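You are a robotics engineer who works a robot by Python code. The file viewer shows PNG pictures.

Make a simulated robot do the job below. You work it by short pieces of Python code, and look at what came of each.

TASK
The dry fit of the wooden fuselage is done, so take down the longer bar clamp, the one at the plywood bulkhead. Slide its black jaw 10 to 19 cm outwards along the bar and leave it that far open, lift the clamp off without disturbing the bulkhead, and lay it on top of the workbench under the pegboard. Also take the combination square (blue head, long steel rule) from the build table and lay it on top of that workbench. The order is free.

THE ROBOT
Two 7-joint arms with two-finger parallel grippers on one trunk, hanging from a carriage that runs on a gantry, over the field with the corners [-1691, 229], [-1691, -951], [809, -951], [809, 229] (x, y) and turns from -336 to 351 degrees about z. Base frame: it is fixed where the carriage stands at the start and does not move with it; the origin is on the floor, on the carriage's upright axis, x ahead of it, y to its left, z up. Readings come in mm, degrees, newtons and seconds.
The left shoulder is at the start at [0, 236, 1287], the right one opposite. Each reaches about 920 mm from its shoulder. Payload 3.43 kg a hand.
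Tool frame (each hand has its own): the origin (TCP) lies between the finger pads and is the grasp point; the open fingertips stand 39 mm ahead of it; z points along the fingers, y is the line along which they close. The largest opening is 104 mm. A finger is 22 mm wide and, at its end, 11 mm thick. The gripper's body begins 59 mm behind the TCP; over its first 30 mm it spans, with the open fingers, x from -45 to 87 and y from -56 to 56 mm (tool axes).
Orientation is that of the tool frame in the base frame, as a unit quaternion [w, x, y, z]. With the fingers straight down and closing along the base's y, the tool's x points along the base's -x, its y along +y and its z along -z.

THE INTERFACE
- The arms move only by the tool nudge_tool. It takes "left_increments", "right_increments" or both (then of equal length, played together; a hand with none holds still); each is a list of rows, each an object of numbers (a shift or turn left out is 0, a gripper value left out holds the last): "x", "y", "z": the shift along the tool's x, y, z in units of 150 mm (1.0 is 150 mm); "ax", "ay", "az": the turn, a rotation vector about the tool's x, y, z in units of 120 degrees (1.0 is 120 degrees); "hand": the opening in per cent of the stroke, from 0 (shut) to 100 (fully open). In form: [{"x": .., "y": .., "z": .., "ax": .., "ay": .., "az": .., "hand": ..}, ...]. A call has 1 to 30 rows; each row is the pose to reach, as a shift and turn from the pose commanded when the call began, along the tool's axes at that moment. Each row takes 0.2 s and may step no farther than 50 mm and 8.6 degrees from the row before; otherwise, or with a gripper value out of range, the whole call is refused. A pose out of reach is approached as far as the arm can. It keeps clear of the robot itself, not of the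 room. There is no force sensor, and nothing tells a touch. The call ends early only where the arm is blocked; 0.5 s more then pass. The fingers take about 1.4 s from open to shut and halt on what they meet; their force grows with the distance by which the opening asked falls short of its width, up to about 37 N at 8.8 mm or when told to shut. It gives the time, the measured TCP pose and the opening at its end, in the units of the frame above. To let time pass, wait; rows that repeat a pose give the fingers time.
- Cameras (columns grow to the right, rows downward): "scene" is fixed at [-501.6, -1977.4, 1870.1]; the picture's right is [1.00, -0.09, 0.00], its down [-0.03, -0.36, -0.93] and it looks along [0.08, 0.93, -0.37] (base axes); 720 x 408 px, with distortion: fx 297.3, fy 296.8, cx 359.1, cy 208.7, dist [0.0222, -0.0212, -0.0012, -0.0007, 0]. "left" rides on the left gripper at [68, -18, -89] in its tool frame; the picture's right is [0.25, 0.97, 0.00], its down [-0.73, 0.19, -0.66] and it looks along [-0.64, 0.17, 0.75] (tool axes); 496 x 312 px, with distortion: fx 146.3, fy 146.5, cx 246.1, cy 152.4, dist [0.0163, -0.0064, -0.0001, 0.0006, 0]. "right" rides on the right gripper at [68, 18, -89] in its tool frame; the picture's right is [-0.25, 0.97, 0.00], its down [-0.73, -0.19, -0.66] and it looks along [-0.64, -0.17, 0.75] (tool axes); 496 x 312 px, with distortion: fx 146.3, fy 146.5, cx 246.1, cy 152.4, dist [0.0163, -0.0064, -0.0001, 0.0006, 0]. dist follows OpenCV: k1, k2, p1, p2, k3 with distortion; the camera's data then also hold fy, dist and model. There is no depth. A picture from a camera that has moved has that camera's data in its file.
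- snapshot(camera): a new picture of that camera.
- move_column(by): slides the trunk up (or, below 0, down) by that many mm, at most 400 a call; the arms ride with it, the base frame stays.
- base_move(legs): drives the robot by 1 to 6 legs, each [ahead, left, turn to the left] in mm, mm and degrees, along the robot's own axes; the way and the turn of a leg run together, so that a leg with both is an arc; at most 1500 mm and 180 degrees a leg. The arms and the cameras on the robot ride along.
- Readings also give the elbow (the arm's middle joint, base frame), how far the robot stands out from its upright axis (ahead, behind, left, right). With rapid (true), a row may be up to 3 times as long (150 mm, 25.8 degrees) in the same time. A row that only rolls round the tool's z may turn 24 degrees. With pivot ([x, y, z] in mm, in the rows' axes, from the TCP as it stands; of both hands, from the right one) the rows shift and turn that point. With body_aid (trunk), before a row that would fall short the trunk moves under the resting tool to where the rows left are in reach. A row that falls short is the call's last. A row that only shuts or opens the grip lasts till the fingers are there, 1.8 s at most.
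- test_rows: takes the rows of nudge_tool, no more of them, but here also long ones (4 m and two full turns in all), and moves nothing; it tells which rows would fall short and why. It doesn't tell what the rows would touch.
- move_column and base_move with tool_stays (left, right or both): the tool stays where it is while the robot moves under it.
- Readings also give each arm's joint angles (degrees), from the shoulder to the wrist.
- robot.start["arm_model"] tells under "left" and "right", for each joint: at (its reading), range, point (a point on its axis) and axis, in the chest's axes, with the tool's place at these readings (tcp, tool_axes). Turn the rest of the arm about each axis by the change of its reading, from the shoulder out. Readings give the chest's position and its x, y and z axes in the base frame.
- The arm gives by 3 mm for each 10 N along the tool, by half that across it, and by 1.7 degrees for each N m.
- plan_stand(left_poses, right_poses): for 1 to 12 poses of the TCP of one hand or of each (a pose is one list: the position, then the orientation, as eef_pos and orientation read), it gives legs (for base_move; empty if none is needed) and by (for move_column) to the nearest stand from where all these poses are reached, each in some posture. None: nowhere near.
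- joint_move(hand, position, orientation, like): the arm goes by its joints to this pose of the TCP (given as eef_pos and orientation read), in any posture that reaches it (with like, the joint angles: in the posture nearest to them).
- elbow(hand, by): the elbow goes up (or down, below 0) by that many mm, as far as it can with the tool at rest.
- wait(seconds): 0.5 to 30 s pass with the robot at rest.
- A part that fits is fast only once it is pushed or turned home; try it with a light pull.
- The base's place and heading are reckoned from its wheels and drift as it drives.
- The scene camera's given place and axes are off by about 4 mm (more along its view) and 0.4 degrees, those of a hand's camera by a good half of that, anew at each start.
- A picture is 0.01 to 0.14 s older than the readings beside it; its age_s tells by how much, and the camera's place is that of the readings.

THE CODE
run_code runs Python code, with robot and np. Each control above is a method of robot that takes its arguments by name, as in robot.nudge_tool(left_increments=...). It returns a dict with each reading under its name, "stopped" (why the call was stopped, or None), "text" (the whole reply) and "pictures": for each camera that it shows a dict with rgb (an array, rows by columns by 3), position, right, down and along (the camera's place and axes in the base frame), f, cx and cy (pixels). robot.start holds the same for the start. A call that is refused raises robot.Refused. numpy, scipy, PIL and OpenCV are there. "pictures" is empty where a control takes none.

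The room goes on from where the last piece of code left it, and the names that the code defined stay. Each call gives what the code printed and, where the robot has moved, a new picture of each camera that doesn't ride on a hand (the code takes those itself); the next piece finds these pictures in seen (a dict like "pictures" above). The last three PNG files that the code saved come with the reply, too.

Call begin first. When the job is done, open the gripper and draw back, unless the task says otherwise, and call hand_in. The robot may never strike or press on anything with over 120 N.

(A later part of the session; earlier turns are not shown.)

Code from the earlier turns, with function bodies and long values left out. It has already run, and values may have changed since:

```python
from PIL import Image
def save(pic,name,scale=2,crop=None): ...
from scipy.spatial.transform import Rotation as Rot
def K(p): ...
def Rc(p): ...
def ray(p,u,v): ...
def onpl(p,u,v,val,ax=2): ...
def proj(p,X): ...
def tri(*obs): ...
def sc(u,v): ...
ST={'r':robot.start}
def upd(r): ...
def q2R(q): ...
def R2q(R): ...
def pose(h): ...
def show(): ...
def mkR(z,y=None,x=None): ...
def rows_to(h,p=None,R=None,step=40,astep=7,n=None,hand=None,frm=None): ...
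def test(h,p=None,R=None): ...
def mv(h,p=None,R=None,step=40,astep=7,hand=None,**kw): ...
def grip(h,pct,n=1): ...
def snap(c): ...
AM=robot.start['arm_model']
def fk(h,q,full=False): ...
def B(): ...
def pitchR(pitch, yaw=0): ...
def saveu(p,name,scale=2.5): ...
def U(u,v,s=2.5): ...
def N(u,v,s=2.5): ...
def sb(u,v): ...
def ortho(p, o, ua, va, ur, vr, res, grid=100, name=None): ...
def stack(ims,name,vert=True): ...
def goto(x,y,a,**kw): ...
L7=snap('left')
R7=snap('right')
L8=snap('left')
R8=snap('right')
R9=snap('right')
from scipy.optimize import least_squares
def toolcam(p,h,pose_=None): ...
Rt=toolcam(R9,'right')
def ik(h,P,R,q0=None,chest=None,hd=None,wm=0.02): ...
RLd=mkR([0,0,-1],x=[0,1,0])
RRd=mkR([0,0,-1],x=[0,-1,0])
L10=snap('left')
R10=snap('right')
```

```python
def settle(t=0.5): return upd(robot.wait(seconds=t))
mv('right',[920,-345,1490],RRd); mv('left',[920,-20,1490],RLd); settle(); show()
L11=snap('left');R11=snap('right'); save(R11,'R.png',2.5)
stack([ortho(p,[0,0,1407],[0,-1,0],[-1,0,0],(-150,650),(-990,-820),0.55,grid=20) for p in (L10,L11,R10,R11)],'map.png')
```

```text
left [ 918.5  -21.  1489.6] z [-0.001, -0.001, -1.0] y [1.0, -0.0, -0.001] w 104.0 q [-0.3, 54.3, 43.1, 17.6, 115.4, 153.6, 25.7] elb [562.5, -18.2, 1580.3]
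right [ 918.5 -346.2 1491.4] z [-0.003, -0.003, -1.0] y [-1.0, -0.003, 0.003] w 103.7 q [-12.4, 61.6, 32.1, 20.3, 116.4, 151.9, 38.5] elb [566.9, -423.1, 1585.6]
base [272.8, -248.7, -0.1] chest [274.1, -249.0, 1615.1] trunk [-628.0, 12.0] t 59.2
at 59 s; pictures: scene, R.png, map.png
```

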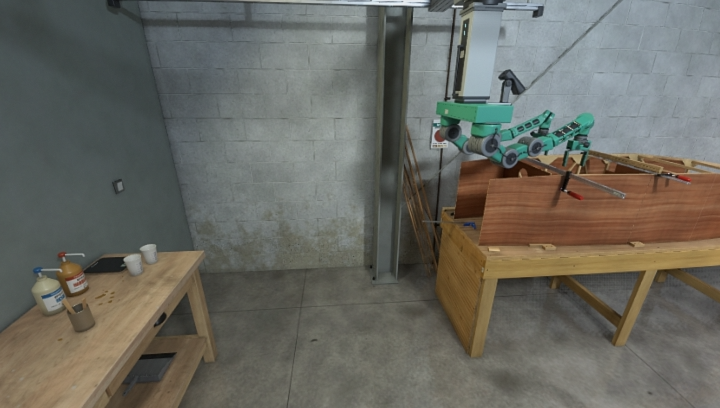

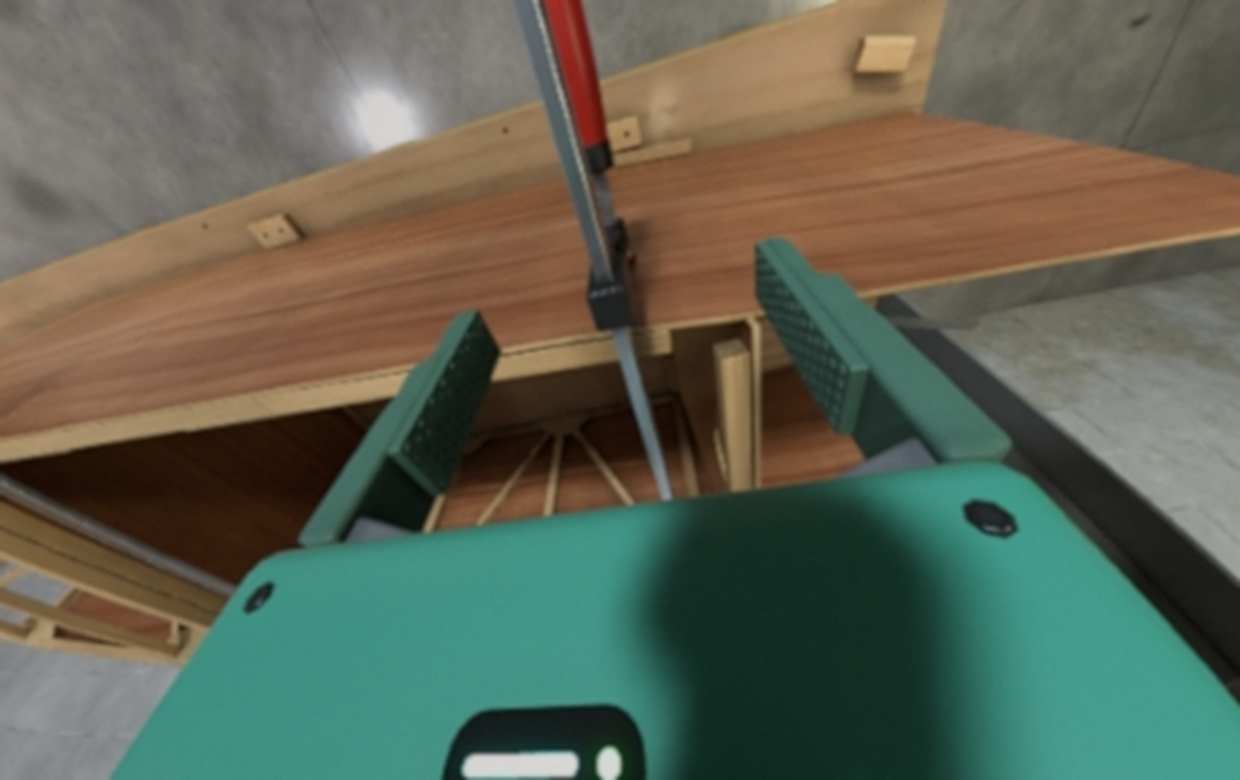

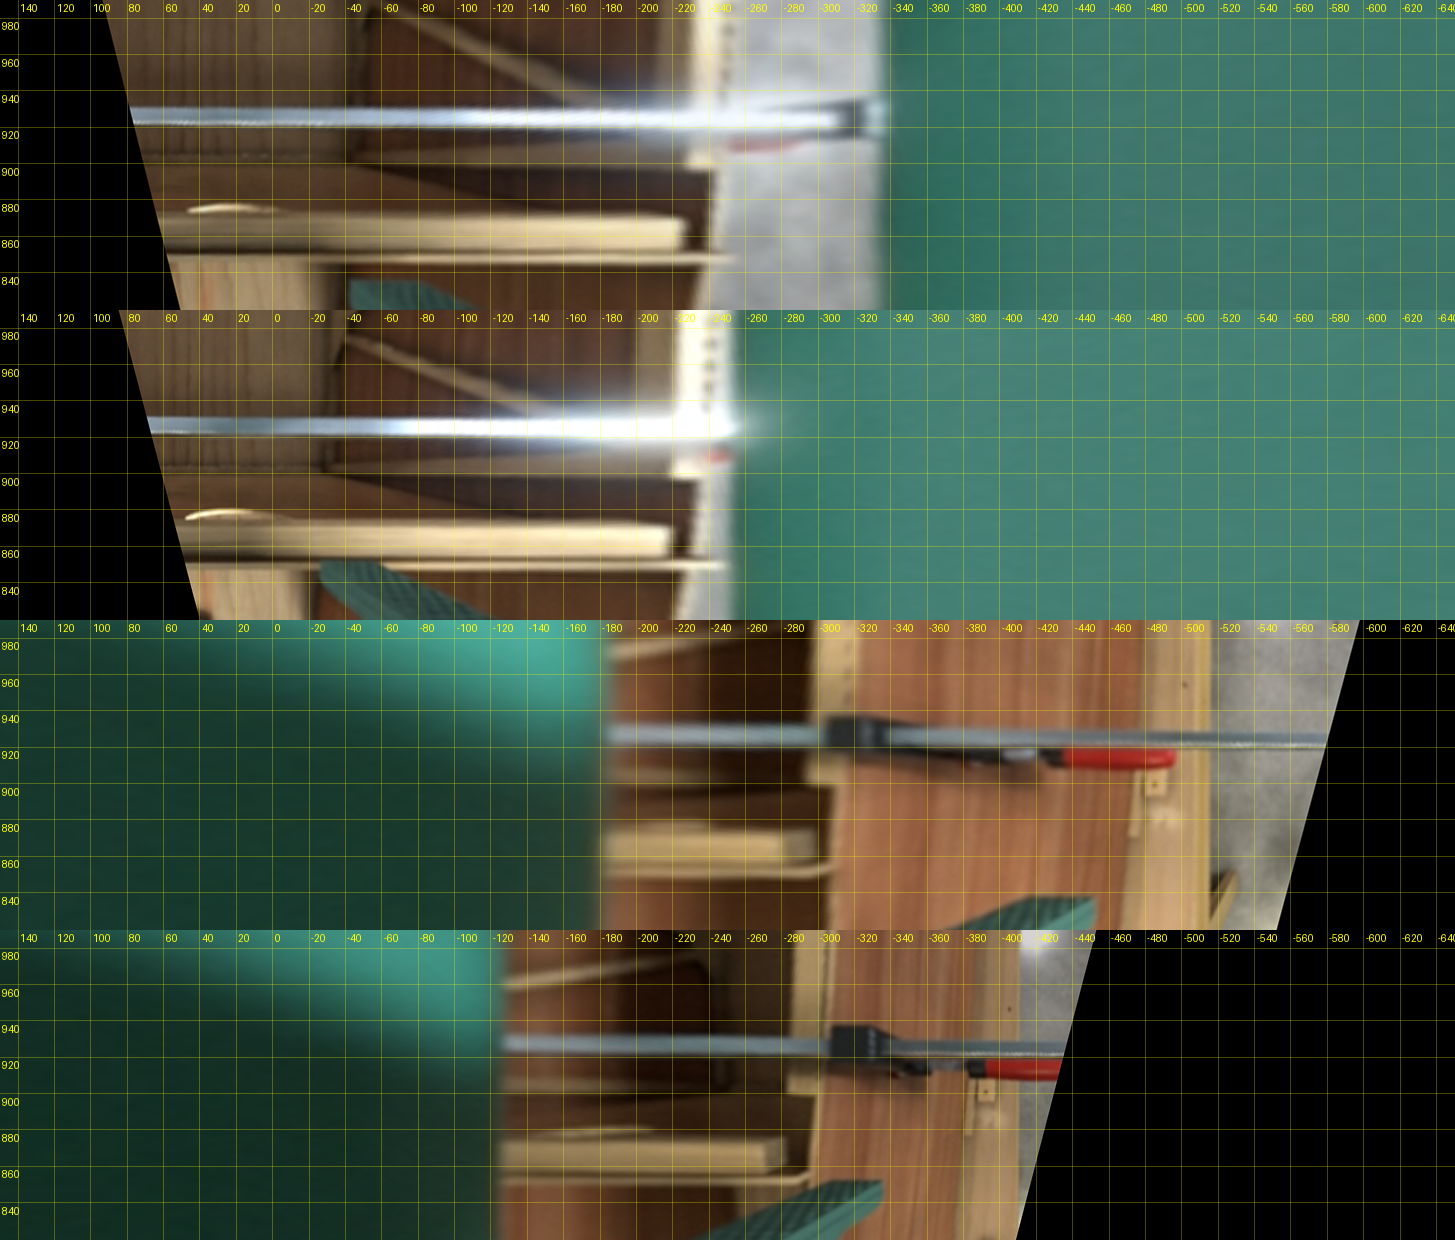

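```python
print('jaw top outer',tri((R10,*N(651,411)),(R11,*N(607,293))),'inner',tri((R10,*N(654,426)),(R11,*N(613,327))))
r=upd(robot.nudge_tool(left_increments=[{'hand':36}],right_increments=[{'hand':48}]))
mv('left',[926.5,-20,1460],RLd,step=25); mv('right',[926.5,-323,1470],RRd,step=25); settle(); show()
mv('left',[926.5,-20,1402],RLd,step=15); settle(); show()
L12=snap('left');R12=snap('right'); save(L12,'L.png',2.5); save(R12,'R.png',2.5)
```

```text
jaw top outer (array([ 926.1, -330. , 1410.7]), [0.1, 0.1]) inner (array([ 928. , -308.9, 1409.1]), [0.4, 0.4])
left [ 927.4  -19.1 1460.1] z [-0.001, -0.001, -1.0] y [1.0, -0.0, -0.001] w 36.6 q [-0.2, 53.4, 37.9, 22.1, 118.7, 149.6, 29.0] elb [565.6, -15.5, 1562.3]
right [ 926.2 -322.6 1468.4] z [0.003, 0.006, -1.0] y [-1.0, 0.006, -0.003] w 49.4 q [-14.1, 64.3, 23.2, 24.8, 121.4, 146.4, 45.4] elb [571.3, -411.0, 1575.8]
base [272.8, -248.7, -0.1] chest [274.1, -249.0, 1615.1] trunk [-628.0, 12.0] t 63.6
left [ 925.1  -21.6 1401.9] z [0.003, 0.003, -1.0] y [1.0, -0.0, 0.003] w 36.6 q [-0.6, 47.8, 33.4, 29.3, 123.4, 143.2, 34.3] elb [560.0, -18.1, 1519.1]
right [ 926.4 -322.5 1468.5] z [0.003, 0.006, -1.0] y [-1.0, 0.006, -0.003] w 49.4 q [-14.1, 64.4, 23.0, 24.7, 121.4, 146.4, 45.5] elb [571.8, -412.1, 1573.7]
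base [272.8, -248.7, -0.1] chest [274.1, -249.0, 1615.1] trunk [-628.0, 12.0] t 65.3
at 65 s; pictures: scene, L.png, R.png
```

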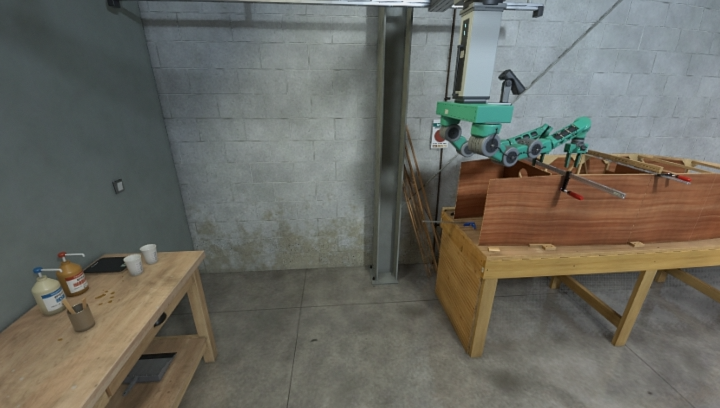

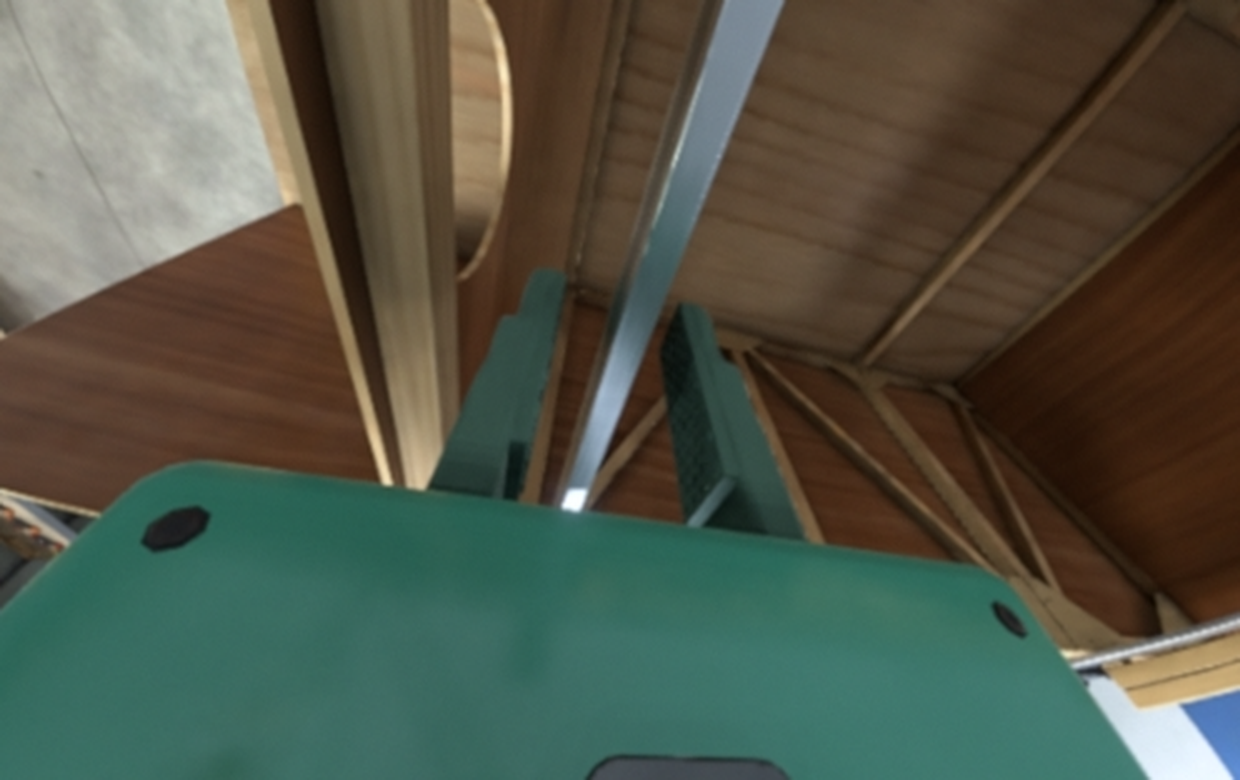

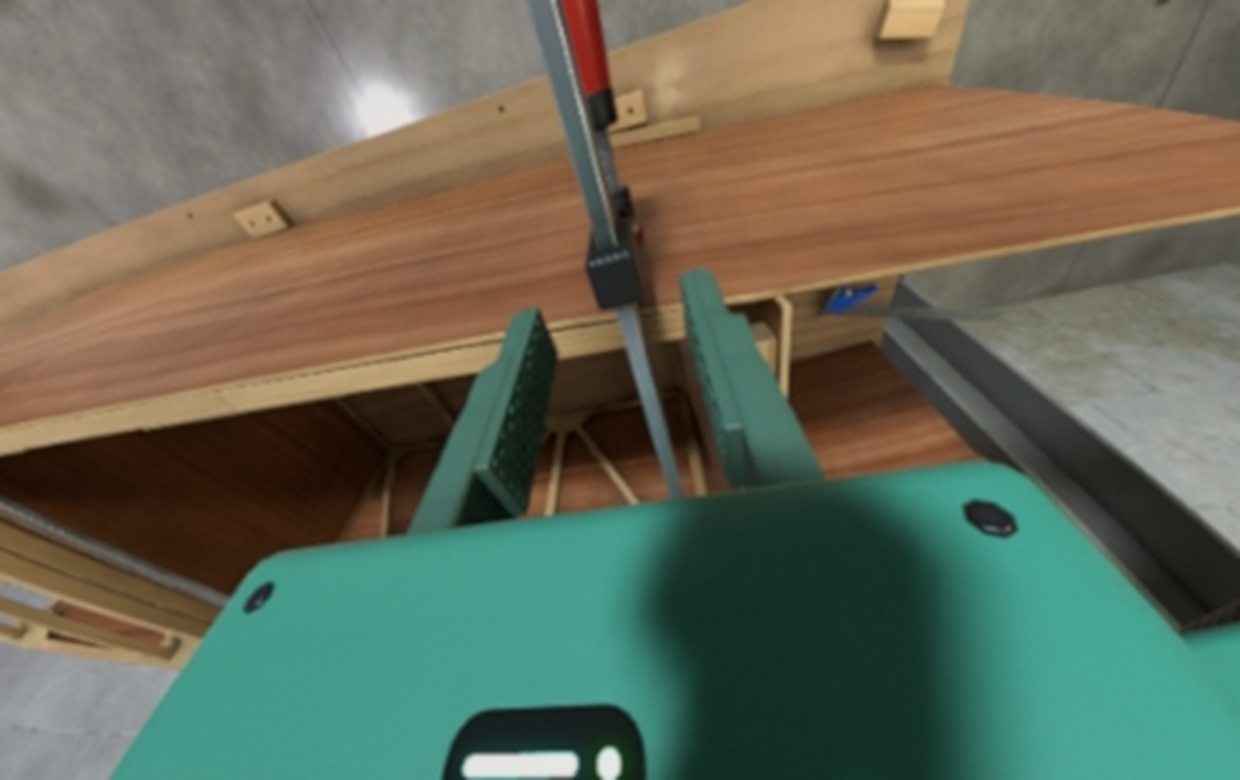

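```python
def shift(h,d,n=None,step=15,hand=None):
    p,R=pose(h); return rows_to(h,p+np.array(d,float),R,step=step,n=n,hand=hand)
def sh(h,d,step=15,**kw): return upd(robot.nudge_tool(**{h+'_increments':shift(h,d,step=step)},**kw))
print(onpl(L12,*N(746,0),1412),onpl(L12,*N(575,500),1410))
mv('right',[926.5,-321,1394],RRd,step=15); settle()
sh('left',[1,0,0]); grip('left',12); grip('left',0); settle(); show()
L13=snap('left');R13=snap('right'); save(L13,'L.png',2.5); save(R13,'R.png',2.5)
```

```text
[ 924.9   57.6 1412. ] [ 925.5  -87.5 1410. ]
left width 12.9
left width 8.3
left [ 927.2  -21.2 1401.6] z [-0.001, 0.004, -1.0] y [1.0, 0.0, -0.001] w 8.3 q [-0.6, 48.2, 33.1, 29.1, 123.5, 143.1, 34.4] elb [562.5, -16.2, 1520.7]
right [ 926.8 -320.7 1394.3] z [0.001, -0.004, -1.0] y [-1.0, -0.003, -0.001] w 49.4 q [-14.4, 58.4, 17.9, 31.5, 127.3, 137.9, 51.5] elb [567.8, -409.8, 1526.8]
base [272.8, -248.7, -0.1] chest [273.9, -249.0, 1615.1] trunk [-628.0, 12.0] t 70.3
at 70 s; pictures: scene, L.png, R.png
```

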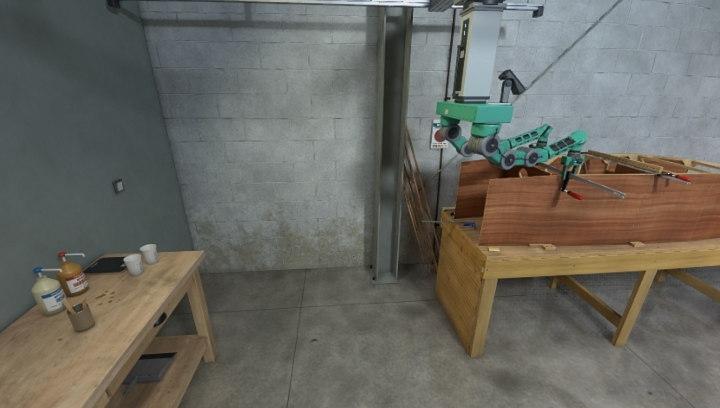

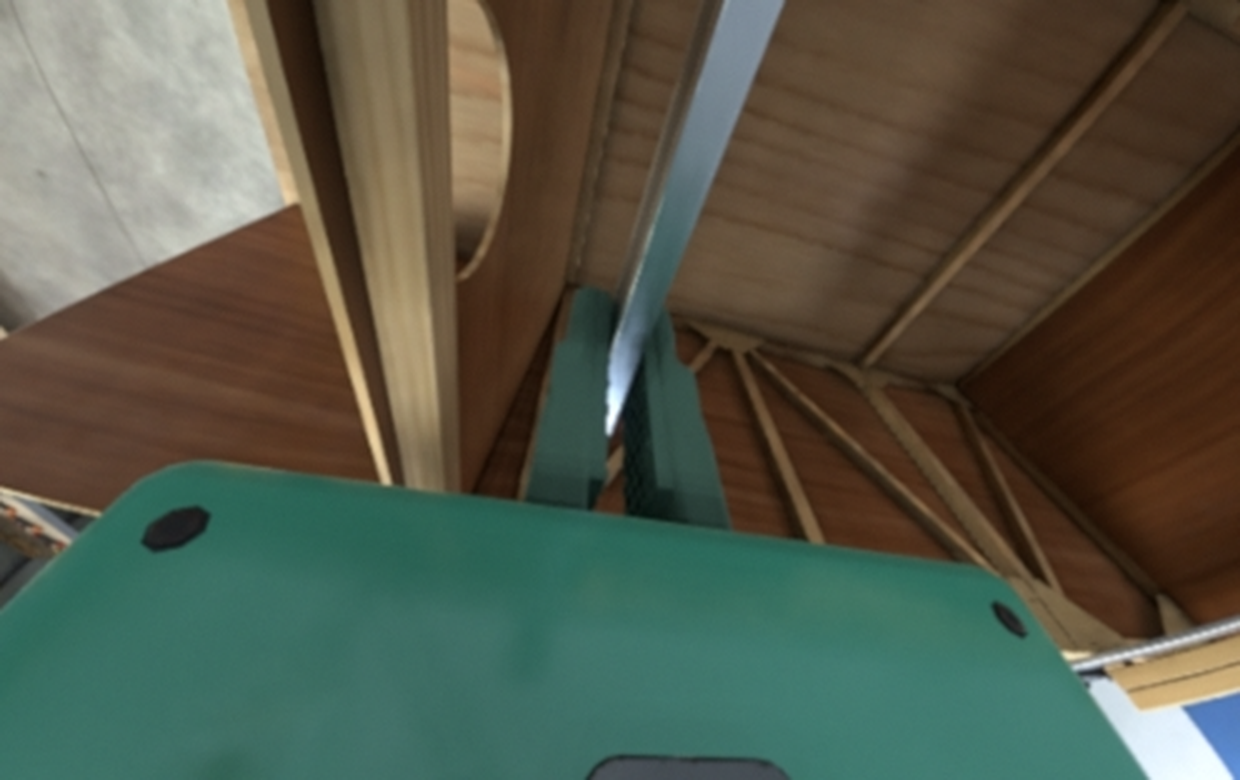

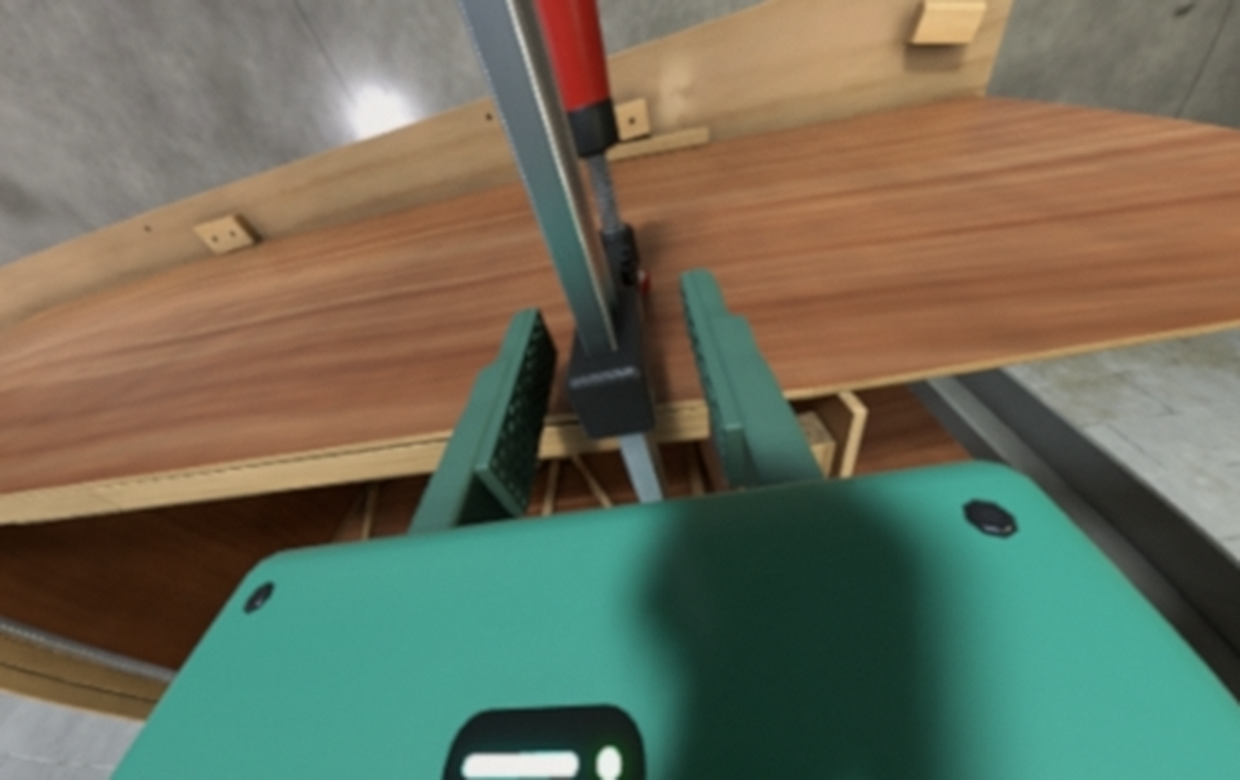

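```python
grip('right',24); grip('right',0); settle(); show()
R14=snap('right'); L14=snap('left'); J0=pose('right')[0].copy(); LP0=pose('left')[0].copy()
sh('right',[0,-15,-0.36],step=3); settle(); show()
R15=snap('right'); L15=snap('left')
stack([Image.fromarray(p['rgb']).resize((992,624),Image.LANCZOS) for p in (R14,R15)],'R.png')
stack([Image.fromarray(p['rgb']).resize((992,624),Image.LANCZOS) for p in (L14,L15)],'L.png')
```

```text
right width 25.1
right width 21.0
left [ 927.3  -21.1 1401.6] z [0.0, 0.003, -1.0] y [1.0, 0.0, 0.0] w 8.3 q [-0.6, 48.3, 33.0, 29.1, 123.6, 143.0, 34.5] elb [562.0, -17.8, 1520.9]
right [ 926.8 -320.6 1394.9] z [0.0, -0.003, -1.0] y [-1.0, -0.003, 0.0] w 21.0 q [-14.3, 58.7, 17.8, 31.3, 127.3, 138.0, 51.5] elb [566.2, -412.0, 1529.1]
base [272.8, -248.7, -0.1] chest [273.8, -248.9, 1615.1] trunk [-628.0, 12.0] t 72.8
left [ 927.3  -21.1 1401.6] z [0.0, 0.003, -1.0] y [1.0, 0.0, 0.0] w 8.3 q [-0.6, 48.2, 33.0, 29.2, 123.6, 143.0, 34.5] elb [560.2, -18.3, 1519.7]
right [ 926.2 -333.5 1394.1] z [0.0, -0.003, -1.0] y [-1.0, -0.003, 0.0] w 21.0 q [-13.3, 57.1, 19.3, 32.0, 126.5, 139.0, 49.7] elb [566.3, -414.8, 1528.5]
base [272.8, -248.7, -0.1] chest [273.9, -248.7, 1615.1] trunk [-628.0, 12.0] t 75.0
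at 75 s; pictures: scene, R.png, L.png
```

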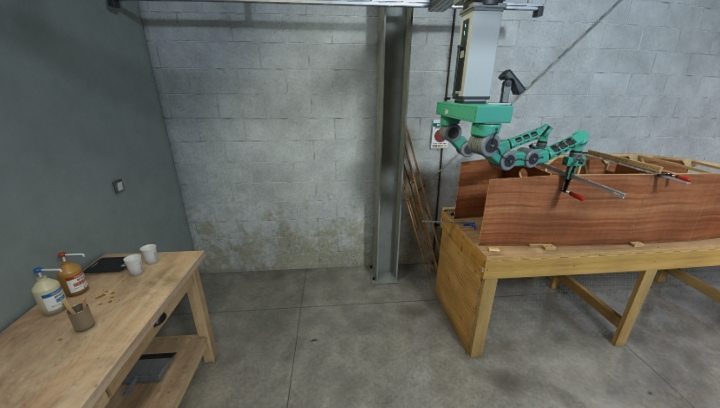

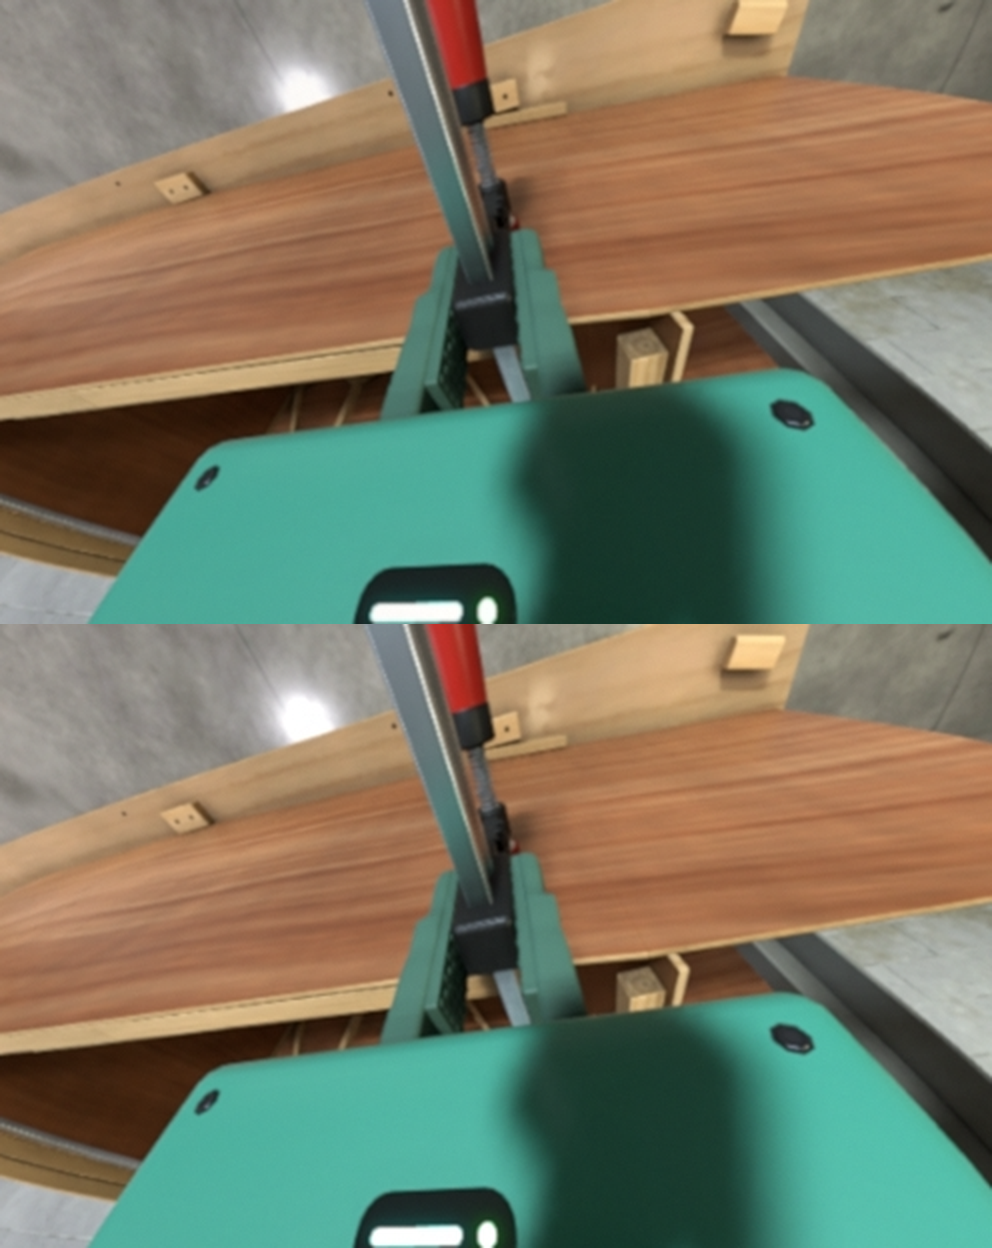

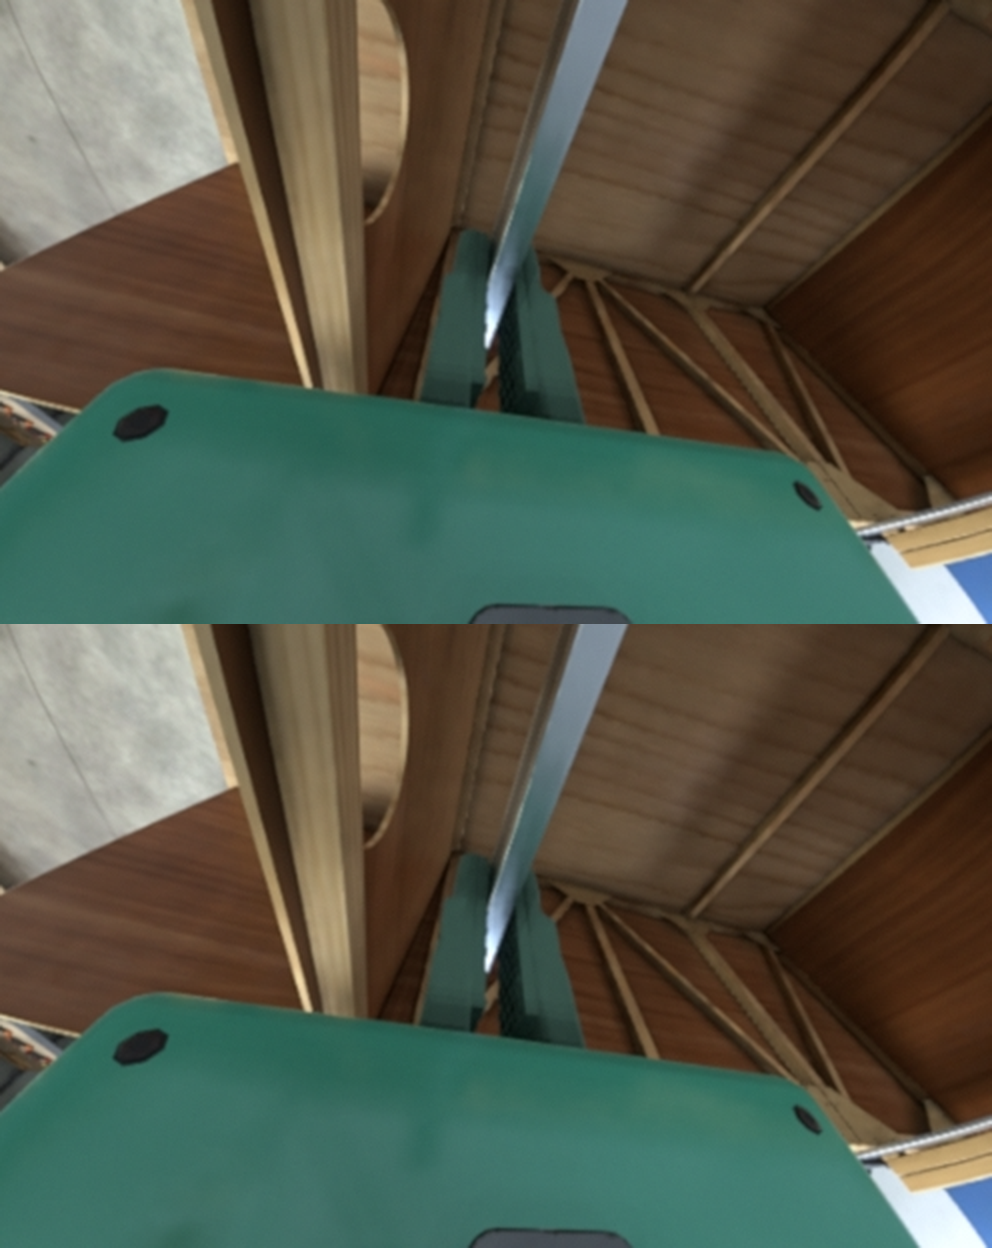

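```python
sh('right',[0,-65,-1.6],step=6); settle(); show()
sh('right',[0,(J0[1]-145)-pose('right')[0][1],-1.6],step=6); settle(); show()
R16=snap('right'); L16=snap('left')
print('slid',pose('right')[0]-J0,'left',pose('left')[0]-LP0)
stack([Image.fromarray(p['rgb']).resize((992,624),Image.LANCZOS) for p in (R16,L16)],'R.png')
S16=snap('scene'); save(S16,'scene.png',5,(440,120,700,230))
```

```text
left [ 927.4  -21.1 1401.6] z [0.0, 0.003, -1.0] y [1.0, 0.0, 0.0] w 8.3 q [-0.6, 47.8, 32.5, 29.7, 124.1, 142.3, 35.1] elb [561.5, -19.8, 1522.2]
right [ 927.1 -400.1 1393.7] z [0.0, -0.003, -1.0] y [-1.0, -0.003, 0.0] w 21.0 q [-7.7, 51.1, 25.1, 33.4, 124.9, 141.3, 42.4] elb [564.3, -447.7, 1518.2]
base [272.8, -248.7, -0.1] chest [273.8, -248.5, 1621.0] trunk [-634.0, 6.0] t 78.1
left [ 927.5  -21.1 1401.6] z [0.0, 0.003, -1.0] y [1.0, 0.0, 0.0] w 8.3 q [-0.6, 47.8, 32.5, 29.7, 124.2, 142.2, 35.1] elb [561.5, -19.8, 1522.2]
right [ 925.4 -464.7 1390.9] z [0.0, -0.003, -1.0] y [-1.0, -0.003, 0.0] w 21.0 q [-2.0, 48.8, 27.5, 33.8, 124.1, 142.3, 35.9] elb [561.1, -475.6, 1511.1]
base [272.8, -248.7, -0.1] chest [273.7, -248.5, 1621.0] trunk [-634.0, 6.0] t 81.2
slid [  -1.4 -144.1   -4. ] left [0.2 0.  0. ]
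at 81 s; pictures: scene, R.png, scene.png
```

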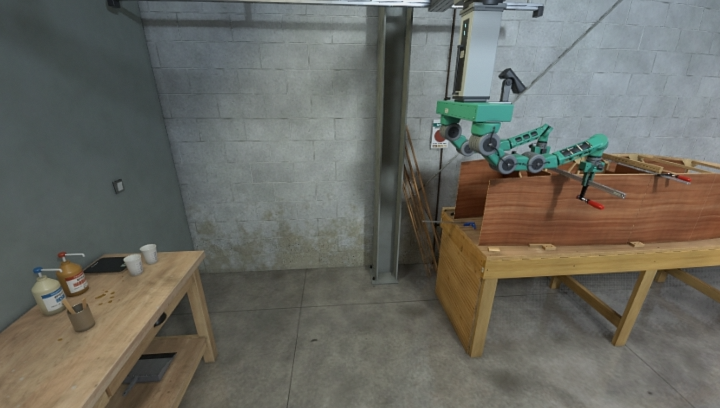

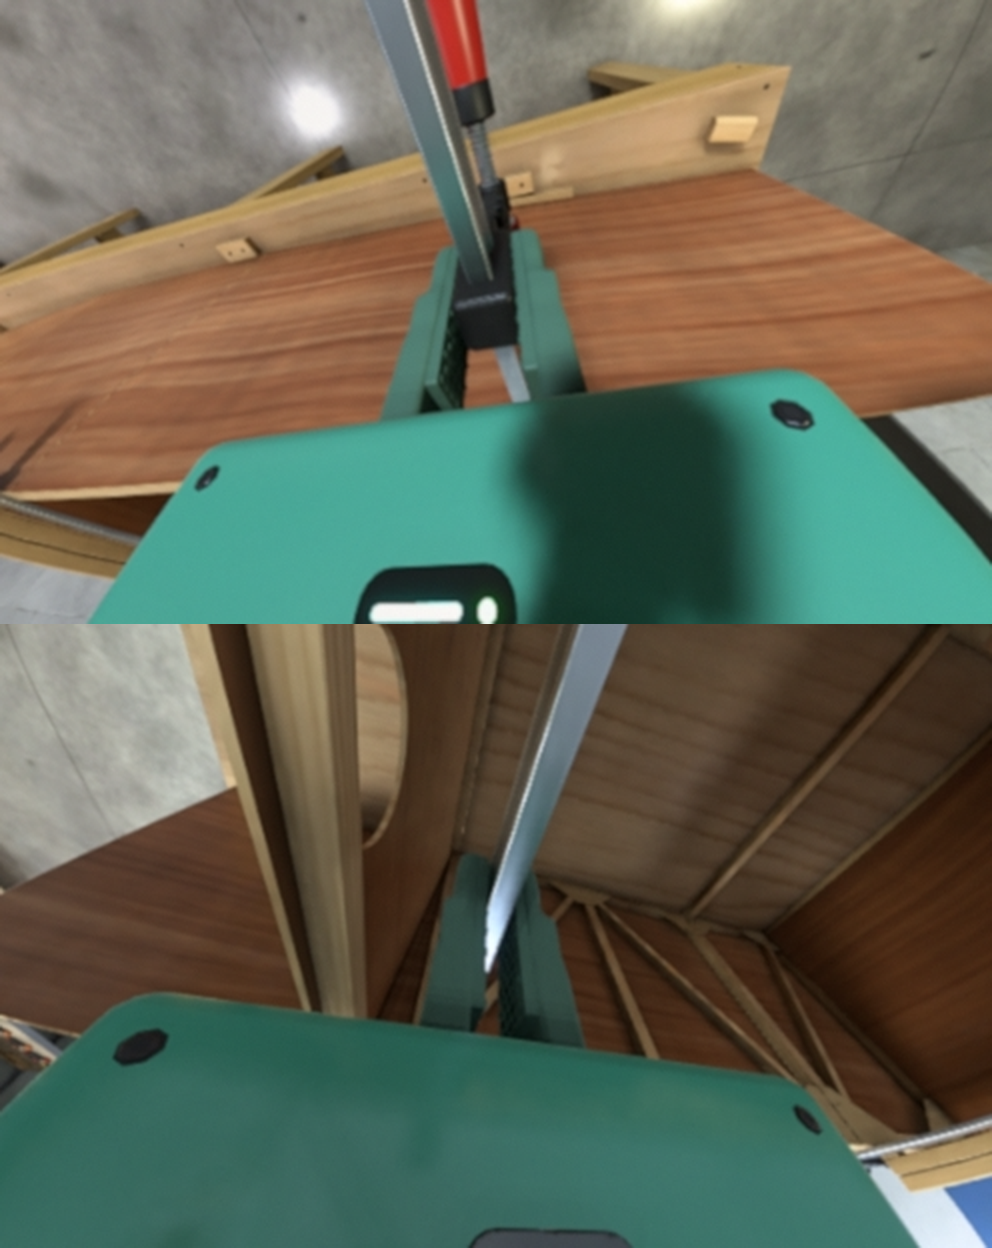

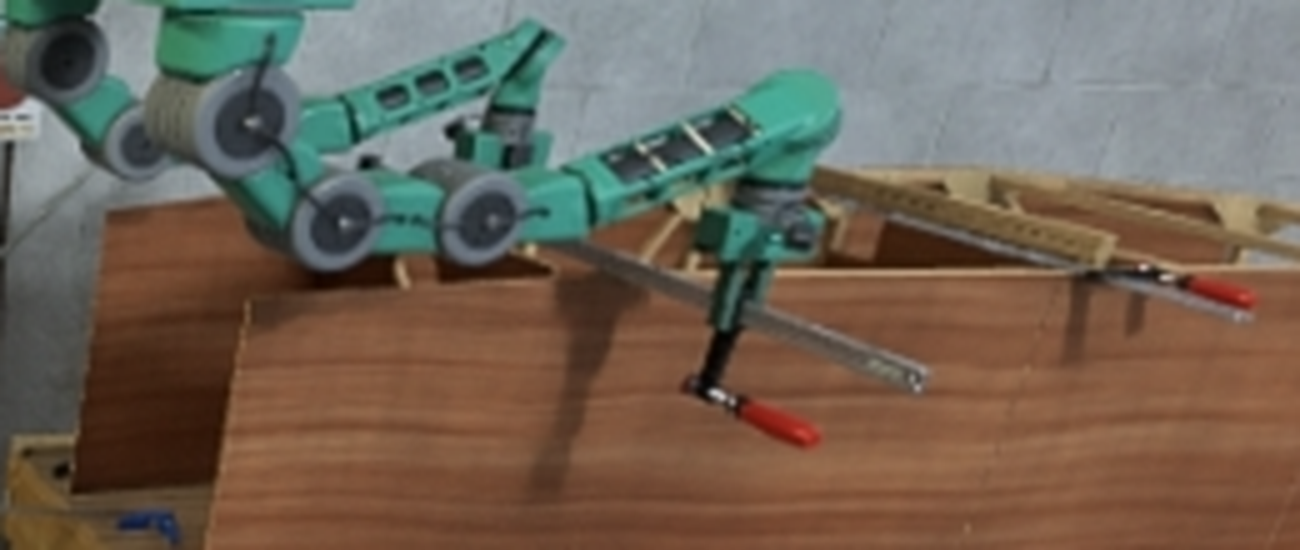

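```python
grip('right',45); settle()
sh('right',[0,0,70],step=15); settle()
R17=snap('right')
mv('right',[926.3,-395,1462],RRd,step=15); settle()
R18=snap('right')
mv('right',[926.3,-395,1393],RRd,step=15); settle(); show()
R19=snap('right'); save(R19,'R.png',2.5)
stack([ortho(p,[0,0,1405],[0,-1,0],[-1,0,0],(200,650),(-990,-860),0.4,grid=20) for p in (R17,R18,R19)],'map.png')
```

```text
right width 46.6
left [ 927.5  -21.  1401.6] z [0.0, 0.003, -1.0] y [1.0, 0.0, 0.0] w 8.3 q [-0.6, 47.9, 32.5, 29.7, 124.1, 142.3, 35.1] elb [559.8, -18.3, 1522.0]
right [ 927.7 -393.4 1392.2] z [0.001, 0.004, -1.0] y [-1.0, 0.006, -0.001] w 46.6 q [-8.1, 51.9, 22.3, 35.8, 124.8, 142.2, 42.8] elb [567.5, -447.8, 1512.4]
base [272.8, -248.7, -0.1] chest [273.8, -248.7, 1621.0] trunk [-634.0, 6.0] t 88.6
at 89 s; pictures: scene, R.png, map.png
```

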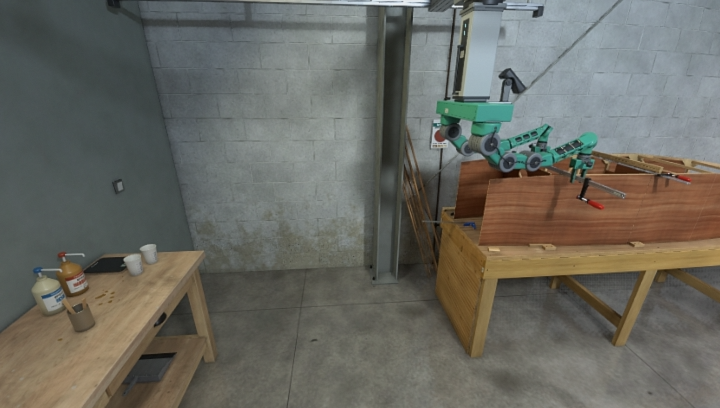

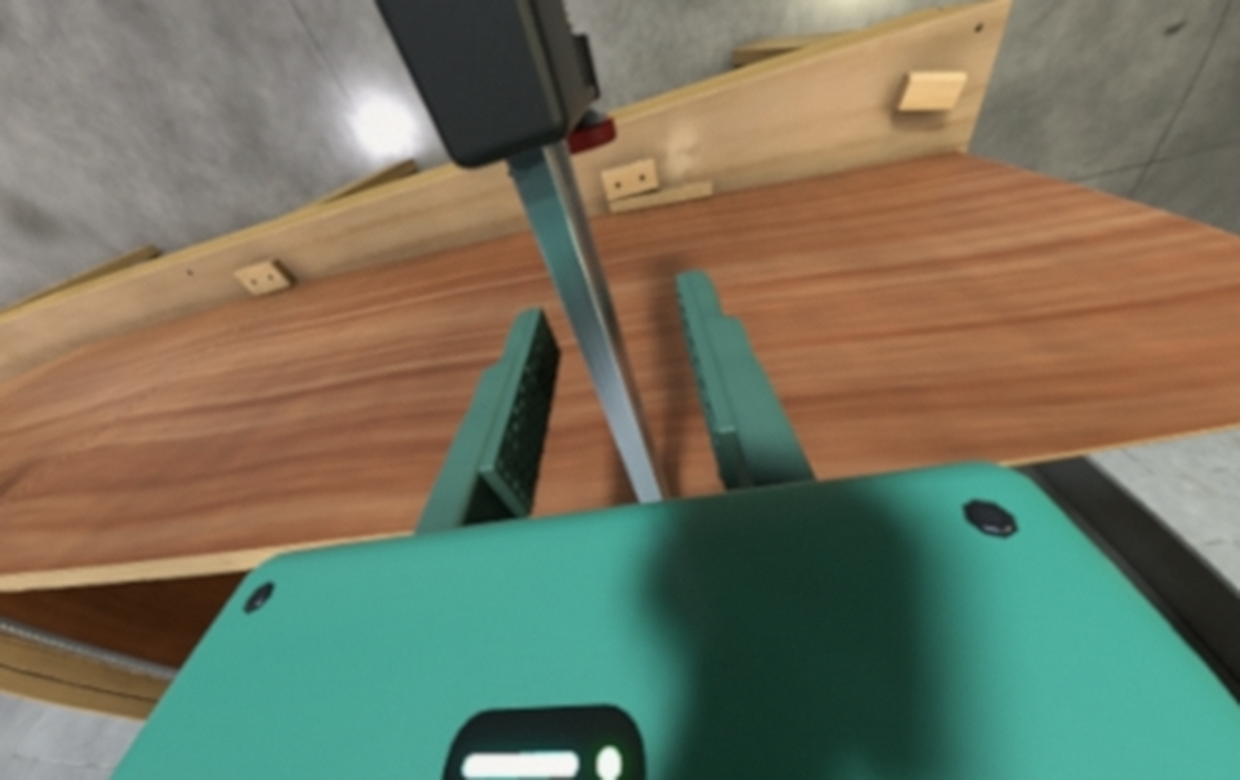

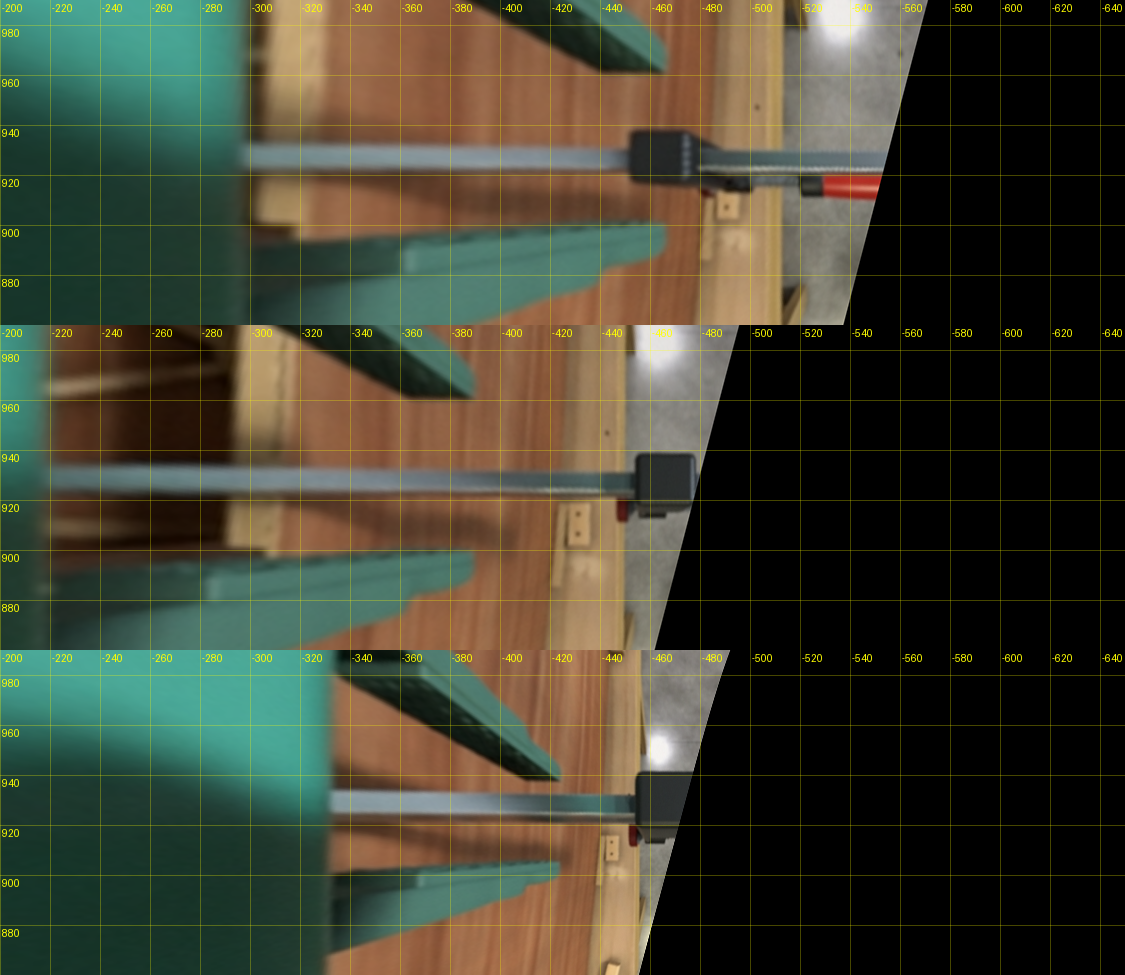

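```python
def both(d=(0,0,0),rv=(0,0,0),c=(0,0,0),n=None,step=10,hands=('left','right'),**kw):
    d=np.array(d,float);rv=np.array(rv,float);c=np.array(c,float)
    if n is None: n=max(1,int(np.ceil(max(np.linalg.norm(d)/step,np.linalg.norm(rv)/3))))
    args={}
    for h in hands:
        p0,R0=pose(h);rows=[]
        for i in range(1,n+1):
            s=i/n;Q=Rot.from_rotvec(rv*s,degrees=True).as_matrix()
            p=Q@(p0-c)+c+d*s
            rows.append(dict(zip(('x','y','z','ax','ay','az'),[float(a) for a in list(R0.T@(p-p0)/150)+list(R0.T@rv*s/120)])))
        args[h+'_increments']=rows
    if kw.pop('test',False): r=robot.test_rows(**args); print(r['text']); return r
    r=upd(robot.nudge_tool(**args,**kw))
    if 'out of reach' in r['text']: print([l for l in r['text'].split('\n') if 'reach' in l])
    return r
def two(name='R.png',s=2):
    l=snap('left');r=snap('right')
    stack([Image.fromarray(p['rgb']).resize((int(496*s),int(312*s)),Image.LANCZOS) for p in (l,r)],name); return l,r
grip('right',12); grip('right',0); settle(); show()
both([0,15,160],n=10,test=True)
both([0,2,10],step=3); both([0,14,4],step=4); settle(); show()
L20,R20=two()
save(snap('scene'),'scene.png',5,(440,120,700,230))
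```

```text
right width 12.8
right width 8.0
left [ 927.5  -20.9 1401.6] z [0.0, 0.003, -1.0] y [1.0, 0.0, 0.0] w 8.3 q [-0.6, 47.9, 32.5, 29.7, 124.1, 142.3, 35.0] elb [559.8, -18.3, 1522.0]
right [ 927.9 -393.2 1391.5] z [0.001, 0.004, -1.0] y [-1.0, 0.003, -0.001] w 8.0 q [-8.1, 51.9, 22.2, 35.8, 124.9, 142.0, 42.7] elb [566.1, -447.2, 1512.0]
base [272.8, -248.7, -0.1] chest [273.7, -248.7, 1621.0] trunk [-634.0, 6.0] t 91.3
every row is in reach
left [ 924.7   -5.7 1414.9] z [-0.001, 0.001, -1.0] y [1.0, 0.0, -0.001] w 8.3 q [0.9, 49.0, 33.7, 28.1, 122.9, 144.0, 32.2] elb [561.9, -11.8, 1532.2]
right [ 925.2 -377.9 1405.7] z [-0.004, 0.004, -1.0] y [-1.0, 0.001, 0.004] w 8.0 q [-9.5, 54.0, 22.3, 34.3, 123.6, 143.5, 42.9] elb [565.3, -438.9, 1523.1]
base [272.8, -248.7, -0.1] chest [272.8, -249.7, 1620.8] trunk [-634.0, 6.0] t 94.4
at 94 s; pictures: scene, R.png, scene.png
```

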